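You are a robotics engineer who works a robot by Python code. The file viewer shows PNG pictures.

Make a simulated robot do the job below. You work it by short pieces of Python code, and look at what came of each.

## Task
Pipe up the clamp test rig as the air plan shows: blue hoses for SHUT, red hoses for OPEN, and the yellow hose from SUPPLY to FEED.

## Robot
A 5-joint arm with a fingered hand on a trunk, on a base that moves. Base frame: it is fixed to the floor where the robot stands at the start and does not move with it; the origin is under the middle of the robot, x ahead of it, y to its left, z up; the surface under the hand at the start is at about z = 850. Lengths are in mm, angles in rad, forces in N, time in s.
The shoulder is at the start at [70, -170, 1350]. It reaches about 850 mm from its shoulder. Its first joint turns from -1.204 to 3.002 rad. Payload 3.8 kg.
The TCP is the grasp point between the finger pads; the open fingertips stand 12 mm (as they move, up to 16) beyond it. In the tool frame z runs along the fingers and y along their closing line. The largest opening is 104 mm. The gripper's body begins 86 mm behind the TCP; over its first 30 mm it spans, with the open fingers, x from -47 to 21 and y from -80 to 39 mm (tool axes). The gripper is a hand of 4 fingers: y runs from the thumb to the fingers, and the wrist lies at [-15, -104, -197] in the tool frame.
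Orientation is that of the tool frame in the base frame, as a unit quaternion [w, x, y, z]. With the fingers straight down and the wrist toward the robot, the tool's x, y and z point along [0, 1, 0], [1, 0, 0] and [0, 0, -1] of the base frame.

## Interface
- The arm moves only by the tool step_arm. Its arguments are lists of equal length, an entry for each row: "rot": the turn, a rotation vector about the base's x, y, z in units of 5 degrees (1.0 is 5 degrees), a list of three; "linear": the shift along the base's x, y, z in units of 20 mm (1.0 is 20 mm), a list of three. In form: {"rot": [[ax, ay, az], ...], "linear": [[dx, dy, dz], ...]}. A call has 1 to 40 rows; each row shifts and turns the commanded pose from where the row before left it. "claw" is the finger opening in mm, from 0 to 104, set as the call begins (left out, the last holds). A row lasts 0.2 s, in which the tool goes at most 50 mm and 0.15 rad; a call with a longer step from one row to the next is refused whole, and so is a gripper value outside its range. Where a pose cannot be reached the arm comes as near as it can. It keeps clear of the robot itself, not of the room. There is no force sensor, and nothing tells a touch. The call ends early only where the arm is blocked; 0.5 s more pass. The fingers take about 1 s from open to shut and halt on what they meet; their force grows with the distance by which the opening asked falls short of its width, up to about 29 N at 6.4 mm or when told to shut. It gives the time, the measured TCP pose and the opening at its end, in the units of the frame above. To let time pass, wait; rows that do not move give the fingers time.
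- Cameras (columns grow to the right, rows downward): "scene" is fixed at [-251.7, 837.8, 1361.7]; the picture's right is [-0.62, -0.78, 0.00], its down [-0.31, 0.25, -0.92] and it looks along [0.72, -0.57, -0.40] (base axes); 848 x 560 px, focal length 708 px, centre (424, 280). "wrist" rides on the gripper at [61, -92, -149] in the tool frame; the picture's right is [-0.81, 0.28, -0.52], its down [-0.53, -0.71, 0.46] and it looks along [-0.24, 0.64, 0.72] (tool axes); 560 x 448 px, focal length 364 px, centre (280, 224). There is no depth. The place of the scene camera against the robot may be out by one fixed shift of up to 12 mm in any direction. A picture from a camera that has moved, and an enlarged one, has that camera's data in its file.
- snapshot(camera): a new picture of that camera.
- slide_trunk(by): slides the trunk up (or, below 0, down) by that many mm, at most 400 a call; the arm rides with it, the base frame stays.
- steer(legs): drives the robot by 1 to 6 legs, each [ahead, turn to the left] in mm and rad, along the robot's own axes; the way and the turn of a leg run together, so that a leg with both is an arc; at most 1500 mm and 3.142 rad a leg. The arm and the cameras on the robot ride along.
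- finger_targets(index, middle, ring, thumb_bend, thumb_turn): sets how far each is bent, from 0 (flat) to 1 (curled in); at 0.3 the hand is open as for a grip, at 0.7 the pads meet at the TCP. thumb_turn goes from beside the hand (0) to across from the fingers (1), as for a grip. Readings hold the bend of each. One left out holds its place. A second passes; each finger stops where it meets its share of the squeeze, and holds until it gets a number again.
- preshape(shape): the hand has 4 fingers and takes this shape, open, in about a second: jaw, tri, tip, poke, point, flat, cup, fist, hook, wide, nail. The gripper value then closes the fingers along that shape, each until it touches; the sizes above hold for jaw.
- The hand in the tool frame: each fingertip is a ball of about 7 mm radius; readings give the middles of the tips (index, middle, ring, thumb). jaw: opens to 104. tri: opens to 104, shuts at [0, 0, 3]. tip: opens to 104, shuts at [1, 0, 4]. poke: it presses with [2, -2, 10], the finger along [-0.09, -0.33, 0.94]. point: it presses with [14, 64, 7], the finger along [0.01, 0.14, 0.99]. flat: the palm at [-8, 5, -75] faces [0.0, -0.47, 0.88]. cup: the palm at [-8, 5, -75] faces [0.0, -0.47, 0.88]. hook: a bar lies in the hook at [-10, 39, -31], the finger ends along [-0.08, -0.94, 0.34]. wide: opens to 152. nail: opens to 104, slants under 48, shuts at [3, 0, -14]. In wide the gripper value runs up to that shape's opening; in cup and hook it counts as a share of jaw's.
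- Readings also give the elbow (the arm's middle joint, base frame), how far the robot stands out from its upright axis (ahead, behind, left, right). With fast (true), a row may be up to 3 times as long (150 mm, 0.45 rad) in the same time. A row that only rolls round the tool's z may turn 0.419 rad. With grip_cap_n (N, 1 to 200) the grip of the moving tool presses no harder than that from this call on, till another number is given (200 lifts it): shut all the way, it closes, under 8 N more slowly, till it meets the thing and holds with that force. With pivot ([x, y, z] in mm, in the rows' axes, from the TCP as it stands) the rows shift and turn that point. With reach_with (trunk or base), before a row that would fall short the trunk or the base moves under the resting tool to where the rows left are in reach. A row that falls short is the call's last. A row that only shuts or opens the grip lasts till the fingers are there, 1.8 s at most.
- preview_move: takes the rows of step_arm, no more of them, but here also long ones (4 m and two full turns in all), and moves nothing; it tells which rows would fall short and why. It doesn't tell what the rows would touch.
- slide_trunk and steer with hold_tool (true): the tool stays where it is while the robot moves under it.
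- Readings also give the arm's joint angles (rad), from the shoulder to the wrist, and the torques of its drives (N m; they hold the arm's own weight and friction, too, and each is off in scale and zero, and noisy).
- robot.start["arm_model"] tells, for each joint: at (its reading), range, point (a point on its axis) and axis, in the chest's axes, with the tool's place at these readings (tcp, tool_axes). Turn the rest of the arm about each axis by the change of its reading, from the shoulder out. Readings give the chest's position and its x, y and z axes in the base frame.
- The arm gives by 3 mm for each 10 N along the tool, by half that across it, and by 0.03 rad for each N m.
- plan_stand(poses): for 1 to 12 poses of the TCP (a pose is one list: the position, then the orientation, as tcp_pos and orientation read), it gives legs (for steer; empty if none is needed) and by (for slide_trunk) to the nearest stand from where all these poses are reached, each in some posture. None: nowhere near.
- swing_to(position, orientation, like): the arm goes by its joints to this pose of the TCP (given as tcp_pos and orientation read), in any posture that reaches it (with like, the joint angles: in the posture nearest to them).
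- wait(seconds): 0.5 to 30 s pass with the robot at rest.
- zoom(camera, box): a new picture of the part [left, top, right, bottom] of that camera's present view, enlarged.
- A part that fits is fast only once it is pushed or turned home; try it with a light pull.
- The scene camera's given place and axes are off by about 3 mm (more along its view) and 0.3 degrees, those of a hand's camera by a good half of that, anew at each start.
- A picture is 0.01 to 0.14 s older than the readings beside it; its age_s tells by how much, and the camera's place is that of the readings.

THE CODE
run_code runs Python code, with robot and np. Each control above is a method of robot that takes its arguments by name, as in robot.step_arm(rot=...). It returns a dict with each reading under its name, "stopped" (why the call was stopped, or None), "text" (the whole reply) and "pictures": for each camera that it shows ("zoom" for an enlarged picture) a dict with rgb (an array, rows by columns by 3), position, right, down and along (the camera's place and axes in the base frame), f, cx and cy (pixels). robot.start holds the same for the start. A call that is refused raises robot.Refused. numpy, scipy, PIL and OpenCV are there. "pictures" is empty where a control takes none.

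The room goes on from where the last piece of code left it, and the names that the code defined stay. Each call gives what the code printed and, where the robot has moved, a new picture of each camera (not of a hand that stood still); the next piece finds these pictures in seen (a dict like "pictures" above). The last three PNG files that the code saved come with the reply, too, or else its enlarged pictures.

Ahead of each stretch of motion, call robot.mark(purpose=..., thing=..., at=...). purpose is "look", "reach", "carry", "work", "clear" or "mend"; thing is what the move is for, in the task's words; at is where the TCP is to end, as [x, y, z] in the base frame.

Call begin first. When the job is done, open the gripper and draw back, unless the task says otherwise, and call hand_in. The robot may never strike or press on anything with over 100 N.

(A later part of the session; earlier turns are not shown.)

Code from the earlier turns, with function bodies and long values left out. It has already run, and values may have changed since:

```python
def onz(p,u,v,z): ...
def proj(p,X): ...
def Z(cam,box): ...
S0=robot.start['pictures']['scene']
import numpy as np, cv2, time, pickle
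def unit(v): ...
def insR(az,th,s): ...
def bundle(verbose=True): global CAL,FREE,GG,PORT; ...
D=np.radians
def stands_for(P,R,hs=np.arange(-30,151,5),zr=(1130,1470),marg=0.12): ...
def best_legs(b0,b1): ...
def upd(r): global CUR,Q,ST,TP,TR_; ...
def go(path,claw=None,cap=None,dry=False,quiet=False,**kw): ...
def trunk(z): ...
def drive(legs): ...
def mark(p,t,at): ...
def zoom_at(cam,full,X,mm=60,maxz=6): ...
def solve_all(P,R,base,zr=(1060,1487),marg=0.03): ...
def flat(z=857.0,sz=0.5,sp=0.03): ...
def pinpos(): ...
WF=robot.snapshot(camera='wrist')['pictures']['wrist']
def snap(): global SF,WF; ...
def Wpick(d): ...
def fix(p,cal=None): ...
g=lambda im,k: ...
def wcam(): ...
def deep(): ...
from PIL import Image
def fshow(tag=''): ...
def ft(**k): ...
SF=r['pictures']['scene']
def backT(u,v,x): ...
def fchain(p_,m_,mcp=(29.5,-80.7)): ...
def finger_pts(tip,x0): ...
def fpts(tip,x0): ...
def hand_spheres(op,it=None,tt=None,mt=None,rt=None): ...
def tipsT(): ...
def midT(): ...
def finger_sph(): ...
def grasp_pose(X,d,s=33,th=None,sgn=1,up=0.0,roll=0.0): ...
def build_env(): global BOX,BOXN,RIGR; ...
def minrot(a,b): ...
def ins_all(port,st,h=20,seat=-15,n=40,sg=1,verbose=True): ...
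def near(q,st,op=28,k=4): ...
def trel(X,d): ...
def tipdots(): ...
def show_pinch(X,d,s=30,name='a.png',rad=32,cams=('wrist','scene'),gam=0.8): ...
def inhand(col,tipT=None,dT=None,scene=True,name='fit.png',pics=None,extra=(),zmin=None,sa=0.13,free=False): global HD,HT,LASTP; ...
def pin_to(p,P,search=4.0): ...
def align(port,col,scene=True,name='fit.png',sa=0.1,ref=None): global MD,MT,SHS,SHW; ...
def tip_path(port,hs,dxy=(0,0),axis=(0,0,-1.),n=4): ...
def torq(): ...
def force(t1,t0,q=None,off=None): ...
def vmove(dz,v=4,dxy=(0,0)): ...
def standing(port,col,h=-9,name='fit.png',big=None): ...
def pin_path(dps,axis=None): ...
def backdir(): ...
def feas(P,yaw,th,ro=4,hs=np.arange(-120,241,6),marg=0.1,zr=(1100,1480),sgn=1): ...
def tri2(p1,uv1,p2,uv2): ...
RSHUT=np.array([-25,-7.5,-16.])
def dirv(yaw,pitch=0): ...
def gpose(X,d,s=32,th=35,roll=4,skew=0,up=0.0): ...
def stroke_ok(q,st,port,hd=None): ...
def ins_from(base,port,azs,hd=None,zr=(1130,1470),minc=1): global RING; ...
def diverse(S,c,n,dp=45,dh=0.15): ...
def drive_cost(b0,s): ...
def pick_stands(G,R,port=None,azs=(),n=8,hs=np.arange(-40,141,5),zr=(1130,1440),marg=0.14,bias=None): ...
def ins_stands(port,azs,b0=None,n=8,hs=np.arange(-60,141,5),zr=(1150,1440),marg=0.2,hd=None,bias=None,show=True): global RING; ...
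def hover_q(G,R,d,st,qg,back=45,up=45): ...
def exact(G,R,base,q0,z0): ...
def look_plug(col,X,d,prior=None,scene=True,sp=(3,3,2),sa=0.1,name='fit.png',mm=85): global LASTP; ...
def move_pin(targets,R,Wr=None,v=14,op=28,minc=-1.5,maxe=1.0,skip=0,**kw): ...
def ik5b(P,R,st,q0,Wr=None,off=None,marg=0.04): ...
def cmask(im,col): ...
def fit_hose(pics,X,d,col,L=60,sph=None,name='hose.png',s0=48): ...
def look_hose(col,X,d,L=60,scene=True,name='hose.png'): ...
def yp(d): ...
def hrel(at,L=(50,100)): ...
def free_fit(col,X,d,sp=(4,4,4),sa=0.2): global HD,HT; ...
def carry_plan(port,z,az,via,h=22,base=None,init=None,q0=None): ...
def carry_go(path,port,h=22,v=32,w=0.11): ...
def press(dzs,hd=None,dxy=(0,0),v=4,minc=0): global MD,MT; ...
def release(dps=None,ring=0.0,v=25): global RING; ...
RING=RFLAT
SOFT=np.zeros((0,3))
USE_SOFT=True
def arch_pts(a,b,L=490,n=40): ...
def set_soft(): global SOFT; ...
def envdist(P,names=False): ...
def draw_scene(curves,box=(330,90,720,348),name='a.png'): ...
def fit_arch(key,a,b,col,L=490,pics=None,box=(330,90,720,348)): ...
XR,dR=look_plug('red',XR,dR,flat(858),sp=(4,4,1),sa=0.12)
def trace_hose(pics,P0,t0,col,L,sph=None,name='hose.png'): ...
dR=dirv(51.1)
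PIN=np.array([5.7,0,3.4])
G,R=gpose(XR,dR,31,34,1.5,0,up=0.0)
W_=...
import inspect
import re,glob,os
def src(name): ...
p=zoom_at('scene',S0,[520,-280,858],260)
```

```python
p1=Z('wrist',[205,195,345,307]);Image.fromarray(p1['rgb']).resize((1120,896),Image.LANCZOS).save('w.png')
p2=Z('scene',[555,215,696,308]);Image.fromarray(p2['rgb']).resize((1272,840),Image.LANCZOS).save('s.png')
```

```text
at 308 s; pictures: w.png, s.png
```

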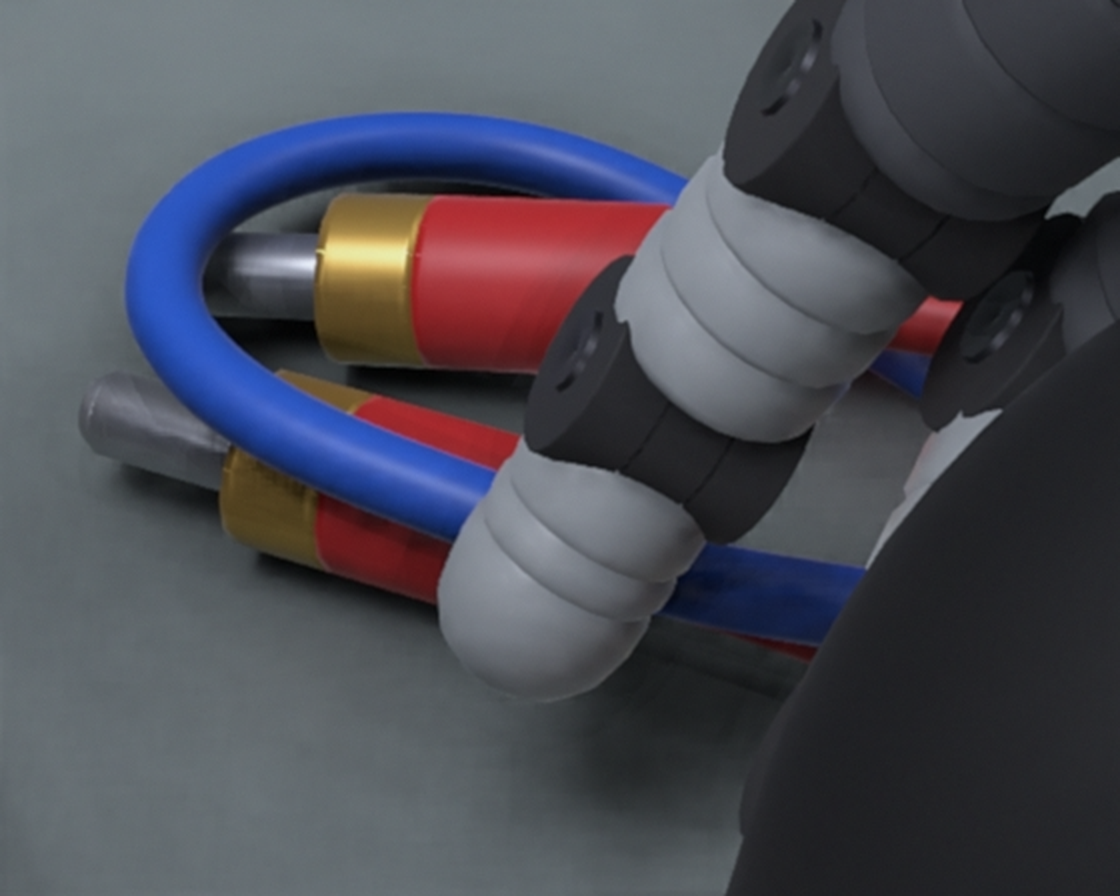

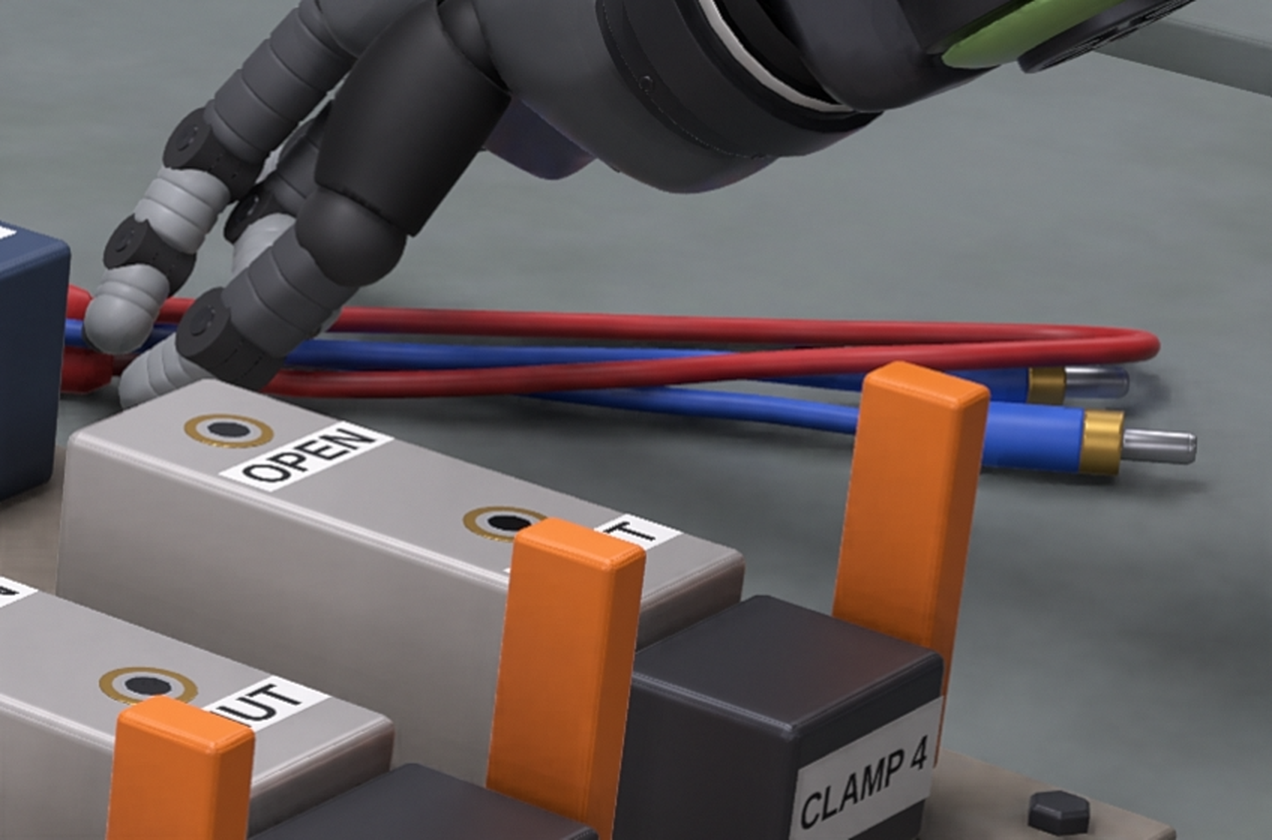

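```python
for n in ['trel','hrel','show_pinch','look_hose','tri2','onz','flat','grasp_pose','pinpos','mpin','Wpick','near','check']:
    r=src(n);print('#',r[0] if r else None);print(r[1] if r else n)
```

```text
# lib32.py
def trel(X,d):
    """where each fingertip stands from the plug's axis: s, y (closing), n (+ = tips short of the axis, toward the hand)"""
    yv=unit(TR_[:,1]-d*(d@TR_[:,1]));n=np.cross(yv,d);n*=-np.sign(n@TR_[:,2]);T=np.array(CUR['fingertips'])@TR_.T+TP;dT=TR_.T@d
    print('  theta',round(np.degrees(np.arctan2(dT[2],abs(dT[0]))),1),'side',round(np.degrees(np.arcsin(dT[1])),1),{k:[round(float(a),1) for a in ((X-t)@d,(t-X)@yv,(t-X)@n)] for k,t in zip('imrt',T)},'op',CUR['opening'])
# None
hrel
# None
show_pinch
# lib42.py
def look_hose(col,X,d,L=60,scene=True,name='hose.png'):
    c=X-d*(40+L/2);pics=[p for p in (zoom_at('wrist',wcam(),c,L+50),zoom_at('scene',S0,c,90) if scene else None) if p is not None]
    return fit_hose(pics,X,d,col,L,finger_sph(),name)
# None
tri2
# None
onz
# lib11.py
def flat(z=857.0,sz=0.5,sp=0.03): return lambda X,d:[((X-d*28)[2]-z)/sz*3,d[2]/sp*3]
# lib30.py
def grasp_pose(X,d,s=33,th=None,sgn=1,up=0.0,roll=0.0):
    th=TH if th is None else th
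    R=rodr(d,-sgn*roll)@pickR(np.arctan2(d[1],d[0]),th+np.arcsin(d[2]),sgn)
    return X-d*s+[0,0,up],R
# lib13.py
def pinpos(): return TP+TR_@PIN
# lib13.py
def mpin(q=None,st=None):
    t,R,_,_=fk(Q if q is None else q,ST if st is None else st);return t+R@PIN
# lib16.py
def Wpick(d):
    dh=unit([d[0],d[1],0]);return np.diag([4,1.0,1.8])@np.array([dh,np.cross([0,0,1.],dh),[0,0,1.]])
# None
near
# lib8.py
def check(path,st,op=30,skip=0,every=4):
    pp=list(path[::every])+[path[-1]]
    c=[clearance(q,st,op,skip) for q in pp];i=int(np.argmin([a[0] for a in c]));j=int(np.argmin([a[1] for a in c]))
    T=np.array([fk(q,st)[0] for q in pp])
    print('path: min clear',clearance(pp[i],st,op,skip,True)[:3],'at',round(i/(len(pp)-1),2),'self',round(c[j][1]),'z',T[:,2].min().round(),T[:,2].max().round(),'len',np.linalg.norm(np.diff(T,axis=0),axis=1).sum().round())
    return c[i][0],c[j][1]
at 308 s; pictures: none, as the robot has not moved
```

```python
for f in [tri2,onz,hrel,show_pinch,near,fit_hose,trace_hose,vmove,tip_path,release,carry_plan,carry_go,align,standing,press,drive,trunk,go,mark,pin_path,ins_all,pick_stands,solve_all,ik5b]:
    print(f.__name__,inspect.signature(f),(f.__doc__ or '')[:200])
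pw=zoom_at('wrist',wcam(),[585,-205,862],110);ps=zoom_at('scene',S0,[560,-230,862],100)
def ray(p,u,v):
    p=fix(p);return p['position'],unit(p['along']+p['right']*(u-p['cx'])/p['f']+p['down']*(v-p['cy'])/p['f'])
k=p1['rgb'].shape[1]/1120
def atz(p,u,v,z):
    o,r=ray(p,u,v);return o+r*(z-o[2])/r[2]
for z in (858,861,864):
    a=atz(p1,365*k,279*k,z);b=atz(p1,640*k,288*k,z+3);print(z,a.round(1),b.round(1),np.degrees(np.arctan2(*(a-b)[[1,0]])).round(1))
a=atz(p1,365*k,279*k,860);b=atz(p1,640*k,288*k,863);d=unit(a-b)
XR1,dR1=look_plug('red',a+d*19,d,None,sp=(2,2,2),sa=0.08)
```

```text
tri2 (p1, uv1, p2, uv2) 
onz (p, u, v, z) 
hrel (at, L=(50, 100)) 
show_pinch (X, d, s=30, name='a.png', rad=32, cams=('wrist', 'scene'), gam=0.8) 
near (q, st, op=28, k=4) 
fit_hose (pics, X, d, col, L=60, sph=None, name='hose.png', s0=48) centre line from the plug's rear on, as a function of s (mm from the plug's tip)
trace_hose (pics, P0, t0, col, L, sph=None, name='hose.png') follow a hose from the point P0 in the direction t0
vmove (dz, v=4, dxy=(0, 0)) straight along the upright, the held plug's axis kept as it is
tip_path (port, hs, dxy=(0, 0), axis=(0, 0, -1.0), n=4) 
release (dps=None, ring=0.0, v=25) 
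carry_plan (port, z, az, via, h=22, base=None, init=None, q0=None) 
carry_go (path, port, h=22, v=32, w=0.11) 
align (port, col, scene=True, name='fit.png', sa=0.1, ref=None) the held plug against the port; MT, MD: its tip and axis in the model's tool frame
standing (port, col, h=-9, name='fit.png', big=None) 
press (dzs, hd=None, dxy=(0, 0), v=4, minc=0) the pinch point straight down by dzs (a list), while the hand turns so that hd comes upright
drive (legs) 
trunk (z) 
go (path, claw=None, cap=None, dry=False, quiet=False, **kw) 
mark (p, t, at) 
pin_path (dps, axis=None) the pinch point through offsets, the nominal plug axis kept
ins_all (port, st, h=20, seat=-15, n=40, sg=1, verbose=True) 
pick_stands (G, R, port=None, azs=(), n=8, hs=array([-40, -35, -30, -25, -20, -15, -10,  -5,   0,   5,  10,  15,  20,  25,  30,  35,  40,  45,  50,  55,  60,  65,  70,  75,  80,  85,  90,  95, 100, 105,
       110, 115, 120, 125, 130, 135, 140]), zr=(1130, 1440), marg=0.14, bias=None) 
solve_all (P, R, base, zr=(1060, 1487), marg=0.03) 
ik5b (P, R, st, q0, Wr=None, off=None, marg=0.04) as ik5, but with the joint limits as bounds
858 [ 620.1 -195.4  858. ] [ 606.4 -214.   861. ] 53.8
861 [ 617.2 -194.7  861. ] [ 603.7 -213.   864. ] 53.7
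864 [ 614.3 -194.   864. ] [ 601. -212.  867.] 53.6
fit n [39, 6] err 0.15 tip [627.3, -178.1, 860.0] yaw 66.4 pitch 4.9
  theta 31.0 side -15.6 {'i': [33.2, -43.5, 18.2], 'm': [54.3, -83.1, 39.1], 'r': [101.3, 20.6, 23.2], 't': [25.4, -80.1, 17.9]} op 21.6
at 308 s; pictures: fit.png
```

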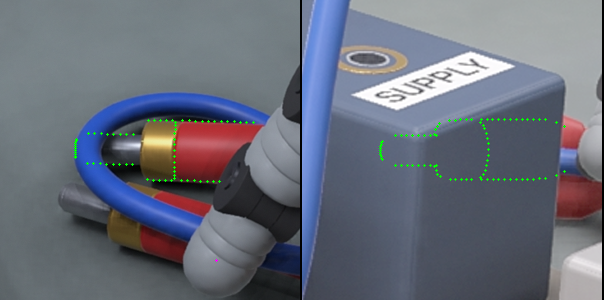

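```python
k2=p2['rgb'].shape[1]/1272
def cut(pa,uva,pb,l0,l1):
    o,r=ray(pa,*uva);ob,r0=ray(pb,*l0);_,r1=ray(pb,*l1);n=np.cross(r0,r1)
    return o+r*((ob-o)@n)/(r@n)
H1=cut(p1,(930*k,323*k),p2,(180*k2,308*k2),(350*k2,318*k2));print('R1 hose',H1.round(1),proj(fix(p2),H1)/k2)
B1=cut(p1,(790*k,598*k),p2,(75*k2,332*k2),(320*k2,352*k2));print('B upper',B1.round(1),proj(fix(p2),B1)/k2)
for z in (857,858,859,860,861):
    a=atz(p1,365*k,279*k,z);d=unit(a-H1);print(z,a.round(1),yp(d),np.linalg.norm(a-H1)+19,proj(fix(p2),a-d*26)/k2)
# R2
a=atz(p1,297*k,470*k,858);b=atz(p1,100*k,418*k,858);print('R2',a.round(1),b.round(1),yp(unit(b-a)))
p3=Z('scene',[560,240,616,277]);Image.fromarray(p3['rgb']).resize((1272,840),Image.LANCZOS).save('s.png')
```

```text
R1 hose [ 593.  -232.7  860.9] [164.27 307.07]
B upper [ 570.7 -209.9  865.1] [175.95 340.24]
857 [ 621.  -195.6  857. ] (53, -5) 65.66721605137766 [ 71.42 314.93]
858 [ 620.1 -195.4  858. ] (54, -4) 65.20520819747915 [ 73.89 313.62]
859 [ 619.1 -195.1  859. ] (55, -2) 64.78184350105566 [ 76.26 312.33]
860 [ 618.1 -194.9  860. ] (56, -1) 64.39820308486053 [ 78.52 311.08]
861 [ 617.2 -194.7  861. ] (58, 0) 64.05530170257055 [ 80.67 309.86]
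R2 [ 603.2 -183.7  858. ] [ 615.1 -171.4  858. ] (46, 0)
at 308 s; pictures: s.png
```

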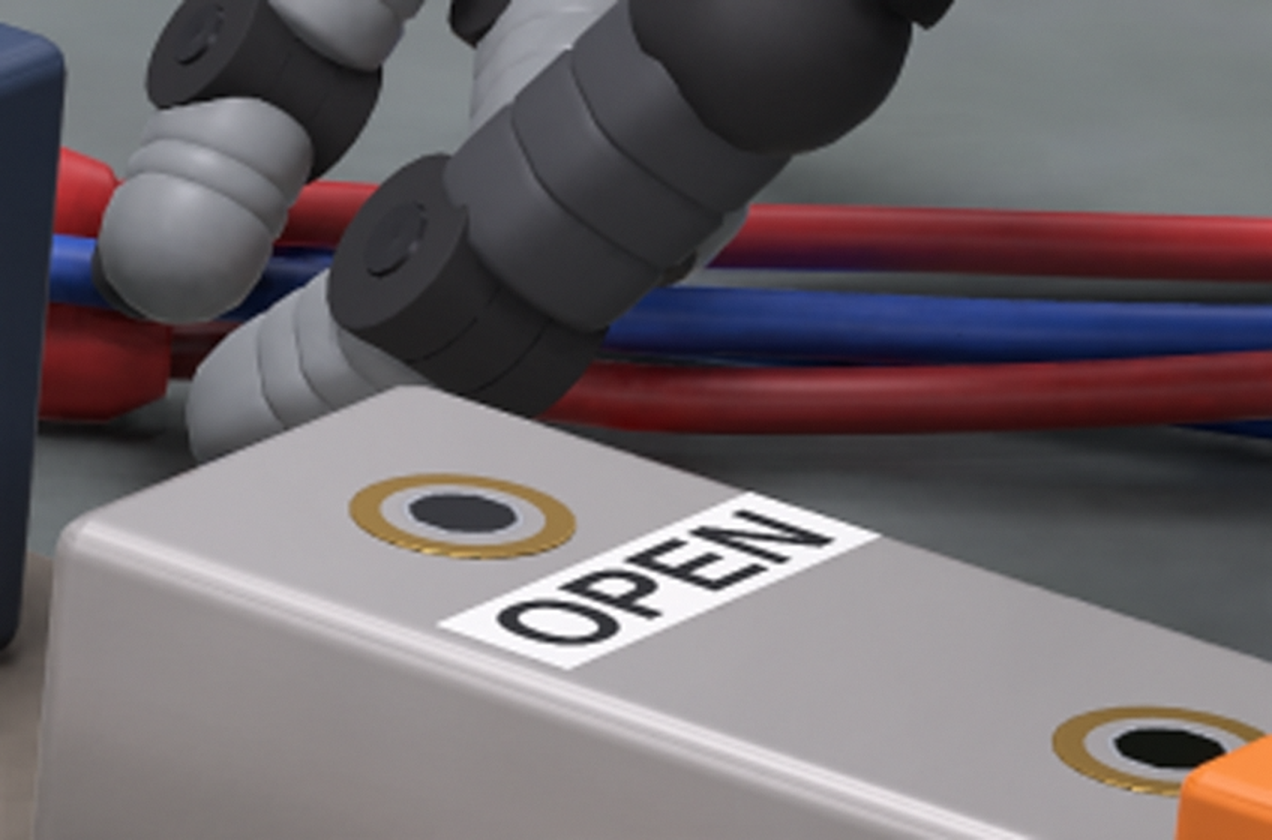

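```python
import time
for n in ['ins_stands','ins_from','carry_plan','carry_go','release','align','tip_path','press','standing','build_env','clearance']:
    r=src(n);print('#',r[0] if r else None);print(r[1] if r else n)
```

```text
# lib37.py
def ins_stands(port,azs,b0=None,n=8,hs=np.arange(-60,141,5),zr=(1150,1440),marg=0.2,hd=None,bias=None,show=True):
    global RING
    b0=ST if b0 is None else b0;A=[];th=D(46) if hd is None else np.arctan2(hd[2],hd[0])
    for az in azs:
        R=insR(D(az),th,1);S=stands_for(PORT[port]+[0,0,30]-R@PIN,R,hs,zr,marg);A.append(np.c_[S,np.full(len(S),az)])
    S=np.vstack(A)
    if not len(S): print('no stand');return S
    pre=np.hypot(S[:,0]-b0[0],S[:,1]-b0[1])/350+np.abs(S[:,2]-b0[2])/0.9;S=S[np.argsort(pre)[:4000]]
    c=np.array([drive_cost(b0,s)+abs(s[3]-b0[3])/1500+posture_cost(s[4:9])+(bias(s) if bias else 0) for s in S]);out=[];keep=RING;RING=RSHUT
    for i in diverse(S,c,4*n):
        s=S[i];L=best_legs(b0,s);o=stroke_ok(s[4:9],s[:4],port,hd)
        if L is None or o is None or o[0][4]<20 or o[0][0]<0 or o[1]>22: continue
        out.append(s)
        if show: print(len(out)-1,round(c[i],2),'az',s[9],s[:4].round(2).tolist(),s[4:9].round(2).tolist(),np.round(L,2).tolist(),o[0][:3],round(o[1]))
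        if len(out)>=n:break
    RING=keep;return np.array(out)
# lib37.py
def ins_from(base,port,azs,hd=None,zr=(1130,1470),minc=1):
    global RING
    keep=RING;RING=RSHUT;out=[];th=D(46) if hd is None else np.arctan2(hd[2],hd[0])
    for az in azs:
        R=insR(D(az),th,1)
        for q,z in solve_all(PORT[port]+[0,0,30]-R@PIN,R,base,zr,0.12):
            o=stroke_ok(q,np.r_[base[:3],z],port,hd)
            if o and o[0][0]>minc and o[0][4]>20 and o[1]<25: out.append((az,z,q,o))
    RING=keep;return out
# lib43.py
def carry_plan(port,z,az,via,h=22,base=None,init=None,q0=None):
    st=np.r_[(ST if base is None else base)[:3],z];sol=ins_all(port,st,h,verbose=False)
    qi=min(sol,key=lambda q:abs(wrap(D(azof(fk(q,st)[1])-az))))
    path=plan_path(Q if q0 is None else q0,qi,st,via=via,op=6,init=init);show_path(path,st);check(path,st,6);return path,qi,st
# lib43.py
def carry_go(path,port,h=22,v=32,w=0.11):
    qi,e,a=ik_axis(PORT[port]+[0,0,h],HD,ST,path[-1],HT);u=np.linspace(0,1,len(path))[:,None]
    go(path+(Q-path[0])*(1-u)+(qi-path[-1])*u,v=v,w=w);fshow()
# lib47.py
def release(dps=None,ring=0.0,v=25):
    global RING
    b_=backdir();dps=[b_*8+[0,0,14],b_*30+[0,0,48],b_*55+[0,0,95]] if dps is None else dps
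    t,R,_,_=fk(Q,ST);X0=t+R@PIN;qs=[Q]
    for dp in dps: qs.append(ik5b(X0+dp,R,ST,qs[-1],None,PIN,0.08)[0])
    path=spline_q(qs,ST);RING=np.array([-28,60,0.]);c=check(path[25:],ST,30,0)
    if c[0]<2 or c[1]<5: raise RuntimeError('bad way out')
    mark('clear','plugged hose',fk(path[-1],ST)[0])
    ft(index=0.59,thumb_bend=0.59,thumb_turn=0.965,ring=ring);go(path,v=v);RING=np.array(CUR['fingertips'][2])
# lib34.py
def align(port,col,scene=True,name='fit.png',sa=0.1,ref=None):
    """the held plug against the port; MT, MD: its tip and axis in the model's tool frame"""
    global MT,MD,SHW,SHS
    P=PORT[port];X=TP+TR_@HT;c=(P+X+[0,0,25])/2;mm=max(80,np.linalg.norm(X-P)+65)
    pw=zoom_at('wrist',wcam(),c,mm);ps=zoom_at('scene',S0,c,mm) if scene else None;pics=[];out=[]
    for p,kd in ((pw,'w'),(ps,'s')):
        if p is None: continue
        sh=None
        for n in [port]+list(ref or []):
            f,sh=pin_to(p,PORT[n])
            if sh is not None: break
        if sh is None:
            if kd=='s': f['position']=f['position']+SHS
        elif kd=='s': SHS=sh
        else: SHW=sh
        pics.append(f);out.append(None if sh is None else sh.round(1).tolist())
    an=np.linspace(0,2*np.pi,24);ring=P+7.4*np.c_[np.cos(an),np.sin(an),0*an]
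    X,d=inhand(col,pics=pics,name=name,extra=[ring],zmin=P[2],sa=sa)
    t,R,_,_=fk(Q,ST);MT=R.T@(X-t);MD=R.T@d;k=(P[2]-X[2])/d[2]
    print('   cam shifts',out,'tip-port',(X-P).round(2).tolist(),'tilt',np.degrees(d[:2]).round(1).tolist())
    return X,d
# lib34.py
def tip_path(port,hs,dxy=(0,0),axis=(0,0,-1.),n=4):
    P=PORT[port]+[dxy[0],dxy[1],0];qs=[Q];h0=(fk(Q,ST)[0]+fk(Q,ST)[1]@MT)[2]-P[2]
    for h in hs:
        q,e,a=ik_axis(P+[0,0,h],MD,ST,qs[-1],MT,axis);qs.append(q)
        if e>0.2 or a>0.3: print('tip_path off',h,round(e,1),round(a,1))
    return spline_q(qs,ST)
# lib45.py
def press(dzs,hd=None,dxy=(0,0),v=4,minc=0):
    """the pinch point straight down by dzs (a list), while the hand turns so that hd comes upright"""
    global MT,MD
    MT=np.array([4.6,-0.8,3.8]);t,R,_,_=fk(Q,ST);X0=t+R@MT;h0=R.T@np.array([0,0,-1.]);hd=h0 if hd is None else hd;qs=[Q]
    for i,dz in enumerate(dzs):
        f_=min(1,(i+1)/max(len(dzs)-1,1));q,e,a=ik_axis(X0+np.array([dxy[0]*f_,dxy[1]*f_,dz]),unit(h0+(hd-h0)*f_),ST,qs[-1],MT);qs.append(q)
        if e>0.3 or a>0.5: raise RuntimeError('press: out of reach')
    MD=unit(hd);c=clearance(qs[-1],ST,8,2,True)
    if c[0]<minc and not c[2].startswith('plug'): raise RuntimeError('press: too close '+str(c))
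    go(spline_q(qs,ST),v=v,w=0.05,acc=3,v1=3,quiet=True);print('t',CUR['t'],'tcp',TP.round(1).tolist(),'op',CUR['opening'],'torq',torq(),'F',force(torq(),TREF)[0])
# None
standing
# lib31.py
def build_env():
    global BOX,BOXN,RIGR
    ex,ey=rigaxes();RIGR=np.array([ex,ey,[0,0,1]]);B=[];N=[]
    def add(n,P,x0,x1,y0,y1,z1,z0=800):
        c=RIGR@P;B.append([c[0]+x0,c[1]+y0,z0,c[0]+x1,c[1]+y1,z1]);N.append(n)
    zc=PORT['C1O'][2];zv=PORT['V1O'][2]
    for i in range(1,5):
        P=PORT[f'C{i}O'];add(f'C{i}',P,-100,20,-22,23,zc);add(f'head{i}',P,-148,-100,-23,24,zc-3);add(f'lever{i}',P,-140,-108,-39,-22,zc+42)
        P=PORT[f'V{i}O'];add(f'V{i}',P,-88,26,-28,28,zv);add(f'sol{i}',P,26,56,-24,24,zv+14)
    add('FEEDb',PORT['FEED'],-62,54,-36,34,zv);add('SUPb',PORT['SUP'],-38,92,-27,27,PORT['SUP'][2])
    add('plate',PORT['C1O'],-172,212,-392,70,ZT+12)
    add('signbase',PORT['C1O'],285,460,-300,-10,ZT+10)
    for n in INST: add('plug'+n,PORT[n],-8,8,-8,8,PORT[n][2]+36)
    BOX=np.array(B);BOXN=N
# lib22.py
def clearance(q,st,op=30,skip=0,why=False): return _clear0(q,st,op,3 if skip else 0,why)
at 308 s; pictures: none, as the robot has not moved
```

```python
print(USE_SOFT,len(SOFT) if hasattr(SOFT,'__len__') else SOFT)
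for n in ['_clear0','stroke_ok','fit_arch']:
    r=src(n);print('#',r[0] if r else None);print(r[1] if r else n)
t0=time.time()
for azs in ([85,90,95],[100,110,120],[-40,-30,-20],[-60,-50],[-80,-70]):
    print('V3O',azs);S=ins_stands('V3O',azs,n=2,hs=np.arange(-140,171,5))
print(time.time()-t0)
```

```text
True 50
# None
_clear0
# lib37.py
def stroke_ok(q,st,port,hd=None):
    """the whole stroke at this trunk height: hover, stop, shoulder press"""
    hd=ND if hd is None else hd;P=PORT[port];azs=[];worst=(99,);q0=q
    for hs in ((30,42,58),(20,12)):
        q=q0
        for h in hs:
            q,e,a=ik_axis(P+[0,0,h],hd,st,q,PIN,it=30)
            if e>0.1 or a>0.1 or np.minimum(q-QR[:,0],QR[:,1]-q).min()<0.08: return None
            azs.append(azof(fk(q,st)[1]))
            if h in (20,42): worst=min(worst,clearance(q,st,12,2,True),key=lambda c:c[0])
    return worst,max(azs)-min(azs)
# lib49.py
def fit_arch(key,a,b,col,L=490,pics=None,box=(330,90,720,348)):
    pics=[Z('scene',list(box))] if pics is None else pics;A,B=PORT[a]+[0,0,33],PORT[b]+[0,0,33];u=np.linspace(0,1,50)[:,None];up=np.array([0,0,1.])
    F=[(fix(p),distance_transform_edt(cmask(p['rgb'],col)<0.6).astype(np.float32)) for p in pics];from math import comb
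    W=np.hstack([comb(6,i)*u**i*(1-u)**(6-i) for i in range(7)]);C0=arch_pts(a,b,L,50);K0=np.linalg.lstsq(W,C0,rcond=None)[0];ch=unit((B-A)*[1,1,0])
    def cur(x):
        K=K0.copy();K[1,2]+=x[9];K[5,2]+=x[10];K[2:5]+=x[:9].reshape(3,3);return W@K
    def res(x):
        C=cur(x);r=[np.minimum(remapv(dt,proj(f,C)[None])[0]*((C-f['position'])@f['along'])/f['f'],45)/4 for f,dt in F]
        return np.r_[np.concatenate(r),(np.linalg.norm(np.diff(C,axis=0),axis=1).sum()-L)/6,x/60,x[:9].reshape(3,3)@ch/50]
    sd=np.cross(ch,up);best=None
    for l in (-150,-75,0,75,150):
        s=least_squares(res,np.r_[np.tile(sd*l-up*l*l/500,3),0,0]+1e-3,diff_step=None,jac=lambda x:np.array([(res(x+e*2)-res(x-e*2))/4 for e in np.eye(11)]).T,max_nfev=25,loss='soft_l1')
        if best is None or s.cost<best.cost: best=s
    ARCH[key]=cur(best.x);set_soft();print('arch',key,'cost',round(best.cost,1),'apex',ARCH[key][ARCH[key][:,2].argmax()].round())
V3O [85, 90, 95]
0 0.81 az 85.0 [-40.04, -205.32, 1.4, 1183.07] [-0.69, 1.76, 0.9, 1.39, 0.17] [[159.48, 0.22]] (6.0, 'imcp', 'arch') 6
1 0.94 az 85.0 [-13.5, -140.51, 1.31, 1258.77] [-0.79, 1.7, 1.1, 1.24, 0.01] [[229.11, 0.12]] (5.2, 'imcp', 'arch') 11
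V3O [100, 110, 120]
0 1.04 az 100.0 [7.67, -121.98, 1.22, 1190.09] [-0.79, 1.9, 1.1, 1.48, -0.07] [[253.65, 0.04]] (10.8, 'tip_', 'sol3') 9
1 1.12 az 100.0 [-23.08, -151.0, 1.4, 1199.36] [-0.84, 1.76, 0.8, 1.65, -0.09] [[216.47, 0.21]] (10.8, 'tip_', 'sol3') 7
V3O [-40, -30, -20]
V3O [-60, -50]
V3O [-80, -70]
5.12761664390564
at 308 s; pictures: none, as the robot has not moved
```

```python
t0=time.time()
for port,azl in (('V4O',([70,75,80],[85,90,95],[100,110])),('C2O',([40,50],[60,70],[80,90],[100,110],[120,130]))):
    for azs in azl:
        print(port,azs);S=ins_stands(port,azs,n=2,hs=np.arange(-140,171,5))
BL=np.array([-50,450,0.,1300])
for port,azl in (('C2O',([-30,-40],[-50,-60],[-70,-80],[-90,-100])),('V3S',([-30,-40],[-50,-60],[-70,-80],[-90,-100])),('V3O',([-30,-40],[-50,-60],[-70,-80],[-90,-100]))):
    for azs in azl:
        print(port,azs);S=ins_stands(port,azs,b0=BL,n=2,hs=np.arange(-140,171,5))
print(time.time()-t0)
```

```text
V4O [70, 75, 80]
0 0.64 az 75.0 [-61.74, -274.55, 1.4, 1175.7] [-0.64, 1.75, 0.9, 1.27, 0.29] [[86.79, 0.21]] (5.1, 'ipip', 'plugV4S') 5
1 0.73 az 75.0 [-30.41, -215.92, 1.22, 1190.73] [-0.64, 1.82, 1.2, 1.1, 0.24] [[152.28, 0.05]] (4.8, 'ipip', 'plugV4S') 7
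V4O [85, 90, 95]
0 0.77 az 90.0 [-35.93, -215.54, 1.31, 1150.49] [-0.69, 1.84, 0.9, 1.52, 0.12] [[150.81, 0.12]] (11.0, 'tip_', 'sol4') 5
1 0.88 az 85.0 [-10.15, -159.47, 1.22, 1247.51] [-0.79, 1.75, 1.15, 1.25, -0.01] [[212.24, 0.03]] (9.9, 'ipip', 'plugV4S') 11
V4O [100, 110]
0 1.0 az 100.0 [12.88, -138.81, 1.13, 1182.53] [-0.79, 1.95, 1.15, 1.49, -0.09] [[240.16, -0.03]] (10.8, 'tip_', 'sol4') 9
1 1.01 az 100.0 [-22.39, -171.03, 1.31, 1188.89] [-0.84, 1.82, 0.85, 1.66, -0.1] [[197.35, 0.13]] (10.8, 'tip_', 'sol4') 7
C2O [40, 50]
C2O [60, 70]
0 0.87 az 60.0 [-99.48, -441.54, 1.66, 1193.94] [-0.59, 1.75, 1.3, 0.45, 0.62] [[-85.66, 0.47]] (2.3, 'wr1', 'arch') 16
C2O [80, 90]
C2O [100, 110]
C2O [120, 130]
C2O [-30, -40]
C2O [-50, -60]
C2O [-70, -80]
C2O [-90, -100]
V3S [-30, -40]
V3S [-50, -60]
V3S [-70, -80]
V3S [-90, -100]
V3O [-30, -40]
V3O [-50, -60]
V3O [-70, -80]
V3O [-90, -100]
21.472914218902588
at 308 s; pictures: none, as the robot has not moved
```

```python
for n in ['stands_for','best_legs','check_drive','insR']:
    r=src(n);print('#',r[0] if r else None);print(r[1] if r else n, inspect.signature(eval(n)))
for port in ('V3S','C2O'):
  for az in (-90,-70,-50,-30):
    R=insR(D(az),D(46),1);S=stands_for(PORT[port]+[0,0,30]-R@PIN,R,np.arange(-140,171,5),(1100,1480),0.15)
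    print(port,az,len(S),(S[:,:4].min(0).round(1),S[:,:4].max(0).round(1)) if len(S) else '')
    if len(S):
        keep=RING;RING=RSHUT
        for s in S[::max(1,len(S)//3)][:3]: print('   ',s[:9].round(2).tolist(),stroke_ok(s[4:9],s[:4],port),best_legs(BL,s) is not None)
        RING=keep
```

```text
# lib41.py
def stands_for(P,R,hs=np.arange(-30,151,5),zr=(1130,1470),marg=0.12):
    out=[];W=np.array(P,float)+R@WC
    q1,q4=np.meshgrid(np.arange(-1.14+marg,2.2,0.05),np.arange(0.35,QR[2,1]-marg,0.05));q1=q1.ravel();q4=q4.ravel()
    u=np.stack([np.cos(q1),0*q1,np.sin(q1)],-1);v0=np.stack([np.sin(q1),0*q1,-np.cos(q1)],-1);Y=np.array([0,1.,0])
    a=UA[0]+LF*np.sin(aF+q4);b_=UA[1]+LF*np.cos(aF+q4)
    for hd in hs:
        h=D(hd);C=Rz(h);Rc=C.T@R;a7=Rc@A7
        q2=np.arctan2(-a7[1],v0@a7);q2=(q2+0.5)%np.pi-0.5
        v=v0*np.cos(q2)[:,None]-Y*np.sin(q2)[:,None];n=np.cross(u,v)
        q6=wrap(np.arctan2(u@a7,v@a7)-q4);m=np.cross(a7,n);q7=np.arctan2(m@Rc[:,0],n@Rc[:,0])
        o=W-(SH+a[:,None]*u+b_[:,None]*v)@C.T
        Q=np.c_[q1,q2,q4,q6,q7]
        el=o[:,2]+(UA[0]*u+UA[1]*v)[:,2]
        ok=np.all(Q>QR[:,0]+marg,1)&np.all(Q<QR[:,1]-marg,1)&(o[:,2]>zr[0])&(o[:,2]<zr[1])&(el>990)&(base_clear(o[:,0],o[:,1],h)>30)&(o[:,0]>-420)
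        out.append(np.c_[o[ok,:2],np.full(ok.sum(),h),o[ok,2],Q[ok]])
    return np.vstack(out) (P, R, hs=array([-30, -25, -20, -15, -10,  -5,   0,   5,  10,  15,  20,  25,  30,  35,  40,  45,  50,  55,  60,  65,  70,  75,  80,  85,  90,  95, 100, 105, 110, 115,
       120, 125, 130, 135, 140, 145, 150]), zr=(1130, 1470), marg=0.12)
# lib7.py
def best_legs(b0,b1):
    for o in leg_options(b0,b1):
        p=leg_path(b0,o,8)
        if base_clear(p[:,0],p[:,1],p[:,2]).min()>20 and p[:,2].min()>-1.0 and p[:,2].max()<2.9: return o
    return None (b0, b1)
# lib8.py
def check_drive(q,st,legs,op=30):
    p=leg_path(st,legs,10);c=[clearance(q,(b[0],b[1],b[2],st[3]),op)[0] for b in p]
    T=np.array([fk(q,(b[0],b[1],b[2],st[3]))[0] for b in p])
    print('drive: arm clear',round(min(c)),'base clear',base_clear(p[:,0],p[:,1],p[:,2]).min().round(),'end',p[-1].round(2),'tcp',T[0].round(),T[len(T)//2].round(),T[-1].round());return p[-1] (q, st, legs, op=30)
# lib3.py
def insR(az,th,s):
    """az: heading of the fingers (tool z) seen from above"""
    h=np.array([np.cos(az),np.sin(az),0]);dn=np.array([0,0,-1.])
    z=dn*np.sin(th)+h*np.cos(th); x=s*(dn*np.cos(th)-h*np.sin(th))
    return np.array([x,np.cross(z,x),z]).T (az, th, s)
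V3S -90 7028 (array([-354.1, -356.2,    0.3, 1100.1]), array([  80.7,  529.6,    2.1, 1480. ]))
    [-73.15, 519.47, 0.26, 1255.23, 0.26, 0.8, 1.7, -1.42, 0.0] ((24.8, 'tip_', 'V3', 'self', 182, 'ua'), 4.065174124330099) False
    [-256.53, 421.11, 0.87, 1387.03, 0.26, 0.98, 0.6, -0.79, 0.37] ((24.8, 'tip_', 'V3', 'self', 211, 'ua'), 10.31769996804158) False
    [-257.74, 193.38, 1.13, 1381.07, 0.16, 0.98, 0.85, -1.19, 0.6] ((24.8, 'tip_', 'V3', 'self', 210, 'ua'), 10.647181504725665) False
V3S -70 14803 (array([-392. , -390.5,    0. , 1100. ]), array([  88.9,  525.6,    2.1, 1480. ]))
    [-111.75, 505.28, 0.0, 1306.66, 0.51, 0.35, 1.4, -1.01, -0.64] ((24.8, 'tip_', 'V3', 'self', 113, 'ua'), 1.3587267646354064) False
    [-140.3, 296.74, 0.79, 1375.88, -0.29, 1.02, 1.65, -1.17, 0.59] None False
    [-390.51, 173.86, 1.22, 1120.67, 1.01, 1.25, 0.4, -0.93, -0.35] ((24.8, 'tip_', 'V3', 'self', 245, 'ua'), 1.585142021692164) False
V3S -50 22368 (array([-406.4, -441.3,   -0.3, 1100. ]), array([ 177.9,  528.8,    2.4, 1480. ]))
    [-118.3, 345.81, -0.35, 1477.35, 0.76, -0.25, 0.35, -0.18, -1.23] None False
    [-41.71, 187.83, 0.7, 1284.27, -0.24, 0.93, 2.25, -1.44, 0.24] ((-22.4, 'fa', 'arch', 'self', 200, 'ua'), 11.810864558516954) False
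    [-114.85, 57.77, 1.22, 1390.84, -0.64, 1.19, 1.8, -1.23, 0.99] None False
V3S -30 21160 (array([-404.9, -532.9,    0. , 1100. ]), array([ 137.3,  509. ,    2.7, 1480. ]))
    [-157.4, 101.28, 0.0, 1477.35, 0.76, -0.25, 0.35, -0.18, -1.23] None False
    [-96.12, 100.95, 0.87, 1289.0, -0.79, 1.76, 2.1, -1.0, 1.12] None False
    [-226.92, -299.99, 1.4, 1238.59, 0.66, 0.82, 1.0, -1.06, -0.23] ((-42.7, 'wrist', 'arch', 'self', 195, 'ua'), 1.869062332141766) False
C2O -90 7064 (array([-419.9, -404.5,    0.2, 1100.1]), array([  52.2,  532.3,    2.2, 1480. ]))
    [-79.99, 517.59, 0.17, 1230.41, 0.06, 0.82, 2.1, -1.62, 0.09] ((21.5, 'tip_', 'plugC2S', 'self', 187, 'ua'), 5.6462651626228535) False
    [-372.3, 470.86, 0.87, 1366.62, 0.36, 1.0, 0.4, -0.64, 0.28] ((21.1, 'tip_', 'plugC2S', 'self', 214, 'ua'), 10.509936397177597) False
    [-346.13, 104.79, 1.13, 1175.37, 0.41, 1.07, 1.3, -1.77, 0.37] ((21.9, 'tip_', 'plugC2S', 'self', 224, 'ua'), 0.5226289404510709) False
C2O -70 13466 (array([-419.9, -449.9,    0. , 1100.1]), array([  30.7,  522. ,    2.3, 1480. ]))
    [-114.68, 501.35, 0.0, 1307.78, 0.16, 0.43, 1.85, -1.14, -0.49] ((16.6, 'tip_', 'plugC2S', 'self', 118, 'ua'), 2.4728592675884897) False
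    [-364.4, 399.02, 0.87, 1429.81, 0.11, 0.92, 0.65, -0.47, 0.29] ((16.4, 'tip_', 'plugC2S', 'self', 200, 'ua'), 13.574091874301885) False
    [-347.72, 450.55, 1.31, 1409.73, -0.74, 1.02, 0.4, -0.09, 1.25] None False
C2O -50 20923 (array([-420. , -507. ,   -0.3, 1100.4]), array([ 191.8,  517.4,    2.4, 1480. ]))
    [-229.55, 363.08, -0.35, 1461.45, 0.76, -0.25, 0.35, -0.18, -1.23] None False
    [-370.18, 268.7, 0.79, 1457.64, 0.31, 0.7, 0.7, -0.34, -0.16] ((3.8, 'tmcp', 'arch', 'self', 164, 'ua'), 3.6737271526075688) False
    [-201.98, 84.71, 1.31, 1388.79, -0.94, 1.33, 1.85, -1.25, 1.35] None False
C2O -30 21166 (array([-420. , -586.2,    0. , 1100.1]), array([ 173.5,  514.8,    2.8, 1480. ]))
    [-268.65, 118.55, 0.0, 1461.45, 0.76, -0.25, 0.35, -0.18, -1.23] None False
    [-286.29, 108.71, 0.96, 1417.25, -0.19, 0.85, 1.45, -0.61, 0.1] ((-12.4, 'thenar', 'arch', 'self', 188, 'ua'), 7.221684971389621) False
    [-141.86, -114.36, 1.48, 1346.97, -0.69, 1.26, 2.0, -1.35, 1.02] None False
at 308 s; pictures: none, as the robot has not moved
```

```python
print(src('pick_stands')[1] if src('pick_stands') else None)
for port,azl in (('C2O',([-50,-60],[-70,-80],[-90,-100])),):
    for azs in azl:
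        print(port,azs);S=ins_stands(port,azs,n=2,hs=np.arange(-40,171,5))
a=atz(p1,365*k,279*k,857.5);dR1=unit(a-H1);XR1=a+dR1*19
G,R=gpose(XR1,dR1,58,35,1.5,0);print(XR1.round(1),yp(dR1),G.round(1))
print('B lower',atz(p1,900*k,372*k,854.5).round(1),atz(p1,670*k,195*k,856).round(1),atz(p1,520*k,150*k,859).round(1))
S=pick_stands(G,R,'V4O',[80,85,90,95,100],n=6)
```

```text
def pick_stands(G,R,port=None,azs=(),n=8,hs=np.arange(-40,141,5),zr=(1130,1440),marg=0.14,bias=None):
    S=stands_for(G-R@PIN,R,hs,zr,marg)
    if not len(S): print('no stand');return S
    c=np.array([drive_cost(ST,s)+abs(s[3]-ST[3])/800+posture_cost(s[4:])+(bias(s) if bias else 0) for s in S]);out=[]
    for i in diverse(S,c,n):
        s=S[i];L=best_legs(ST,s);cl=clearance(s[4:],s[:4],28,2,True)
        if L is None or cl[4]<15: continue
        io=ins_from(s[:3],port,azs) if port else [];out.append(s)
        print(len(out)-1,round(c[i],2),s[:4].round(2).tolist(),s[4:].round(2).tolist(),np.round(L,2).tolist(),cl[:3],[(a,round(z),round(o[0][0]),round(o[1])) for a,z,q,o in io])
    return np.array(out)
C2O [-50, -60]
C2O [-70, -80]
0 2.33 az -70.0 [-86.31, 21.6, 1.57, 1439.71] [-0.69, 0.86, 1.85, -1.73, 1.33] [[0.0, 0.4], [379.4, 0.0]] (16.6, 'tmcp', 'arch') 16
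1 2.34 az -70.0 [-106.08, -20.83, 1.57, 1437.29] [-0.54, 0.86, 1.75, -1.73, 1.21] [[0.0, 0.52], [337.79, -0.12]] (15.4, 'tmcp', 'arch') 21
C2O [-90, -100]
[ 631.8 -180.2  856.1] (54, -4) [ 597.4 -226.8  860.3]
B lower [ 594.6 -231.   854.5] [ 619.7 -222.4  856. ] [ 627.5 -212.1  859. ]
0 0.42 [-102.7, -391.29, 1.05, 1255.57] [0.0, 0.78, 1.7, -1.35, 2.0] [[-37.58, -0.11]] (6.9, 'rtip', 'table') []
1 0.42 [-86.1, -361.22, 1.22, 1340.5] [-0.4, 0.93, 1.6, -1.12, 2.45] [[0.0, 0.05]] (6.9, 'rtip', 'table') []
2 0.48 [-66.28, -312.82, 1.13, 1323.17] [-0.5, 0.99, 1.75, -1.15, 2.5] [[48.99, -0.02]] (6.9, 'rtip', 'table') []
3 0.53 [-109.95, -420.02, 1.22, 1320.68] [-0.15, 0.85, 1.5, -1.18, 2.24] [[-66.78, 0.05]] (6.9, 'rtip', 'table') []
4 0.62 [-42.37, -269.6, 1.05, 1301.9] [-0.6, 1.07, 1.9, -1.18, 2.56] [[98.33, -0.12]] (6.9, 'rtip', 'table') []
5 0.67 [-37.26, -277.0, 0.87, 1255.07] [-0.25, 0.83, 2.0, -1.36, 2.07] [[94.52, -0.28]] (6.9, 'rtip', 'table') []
at 308 s; pictures: none, as the robot has not moved
```

```python
G,R=gpose(XR1,dR1,60,35,1.5,0)
print(pinpos().round(1),G.round(1))
mark('reach','red hose',G)
P0=pinpos()
move_pin([P0+[-2,0,14],(P0+G)/2+[-8,-12,32],G-dR1*22+[0,0,32]],R,Wr=Wpick(dR1),v=22,skip=3)
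ft(index=0.64,thumb_bend=0.64)
XR1,dR1=look_plug('red',XR1,dR1,None,sp=(1.5,1.5,1.5),sa=0.05)
at=look_hose('red',XR1,dR1,70)
```

```text
[ 557.8 -181.5  872.3] [ 596.2 -228.4  860.5]
end err 0.1 [-7.  11.6  8.7] [('ttip', 'table', 33.9), ('rtip', 'table', 37.1), ('itip', 'table', 38.3)]
path: min clear (14.4, 'rtip', 'table') at 0.0 self 209 z 872.0 897.0 len 86.0
t 311.1 stopped None tcp [578.8, -251.2, 892.5] op 21.6 st [-85.6, -357.8, 1.172, 1252.3] q [-0.63, 1.26, 2.0, -1.46, 2.97] model-meas [0.5, -0.1, -0.5] 0.1
   joints allow a turn about the tool's z of : [0.0, 0.0]
   rows 10 end err [0.1, -0.6, -0.0] [0.15, 0.11, 0.11]
{'index': 0.64, 'thumb_bend': 0.64} t 312.0 fingers op 16.3 bend [0.64, 0.86, 0.0, 0.64, 0.99] [[6.0, 14.6, 4.2], [-8.8, -14.2, -29.8], [-32.0, 98.5, -24.3], [4.6, -17.2, 3.5]] 
fit n [56, 5] err 0.14 tip [629.2, -182.2, 856.7] yaw 52.7 pitch -9.0
  theta 52.1 side -9.3 {'i': [85.4, 18.7, 23.8], 'm': [116.2, -15.5, 33.0], 'r': [144.2, 94.1, 11.4], 't': [81.7, -12.9, 23.2]} op 16.3
hose obs [2, 34]
at 312 s; pictures: scene, wrist, fit.png, hose.png
```

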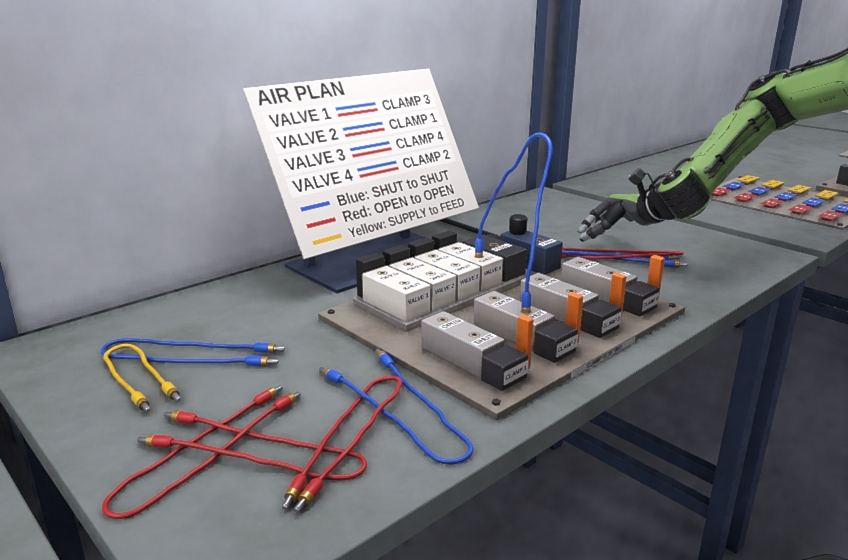

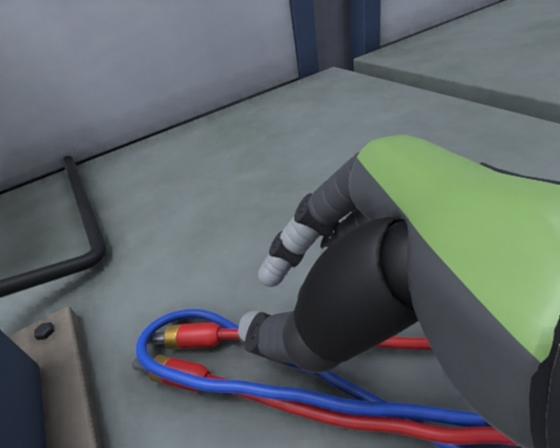

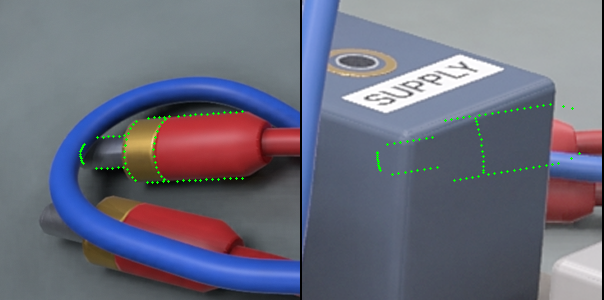

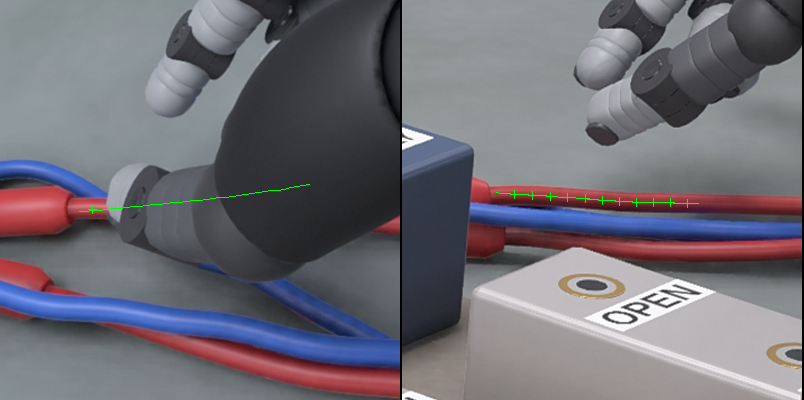

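```python
pw=zoom_at('wrist',wcam(),XR1-dR1*50,75);ps=Z('scene',[555,240,611,277])
Image.fromarray(pw['rgb']).resize((1120,896),Image.LANCZOS).save('w.png');Image.fromarray(ps['rgb']).resize((1272,840),Image.LANCZOS).save('s.png')
for q,z in solve_all(G-R@PIN,R,ST): print(q.round(2),round(z))
```

```text
[-0.35  0.91  1.64 -1.16  2.38] 1328
at 312 s; pictures: w.png, s.png
```

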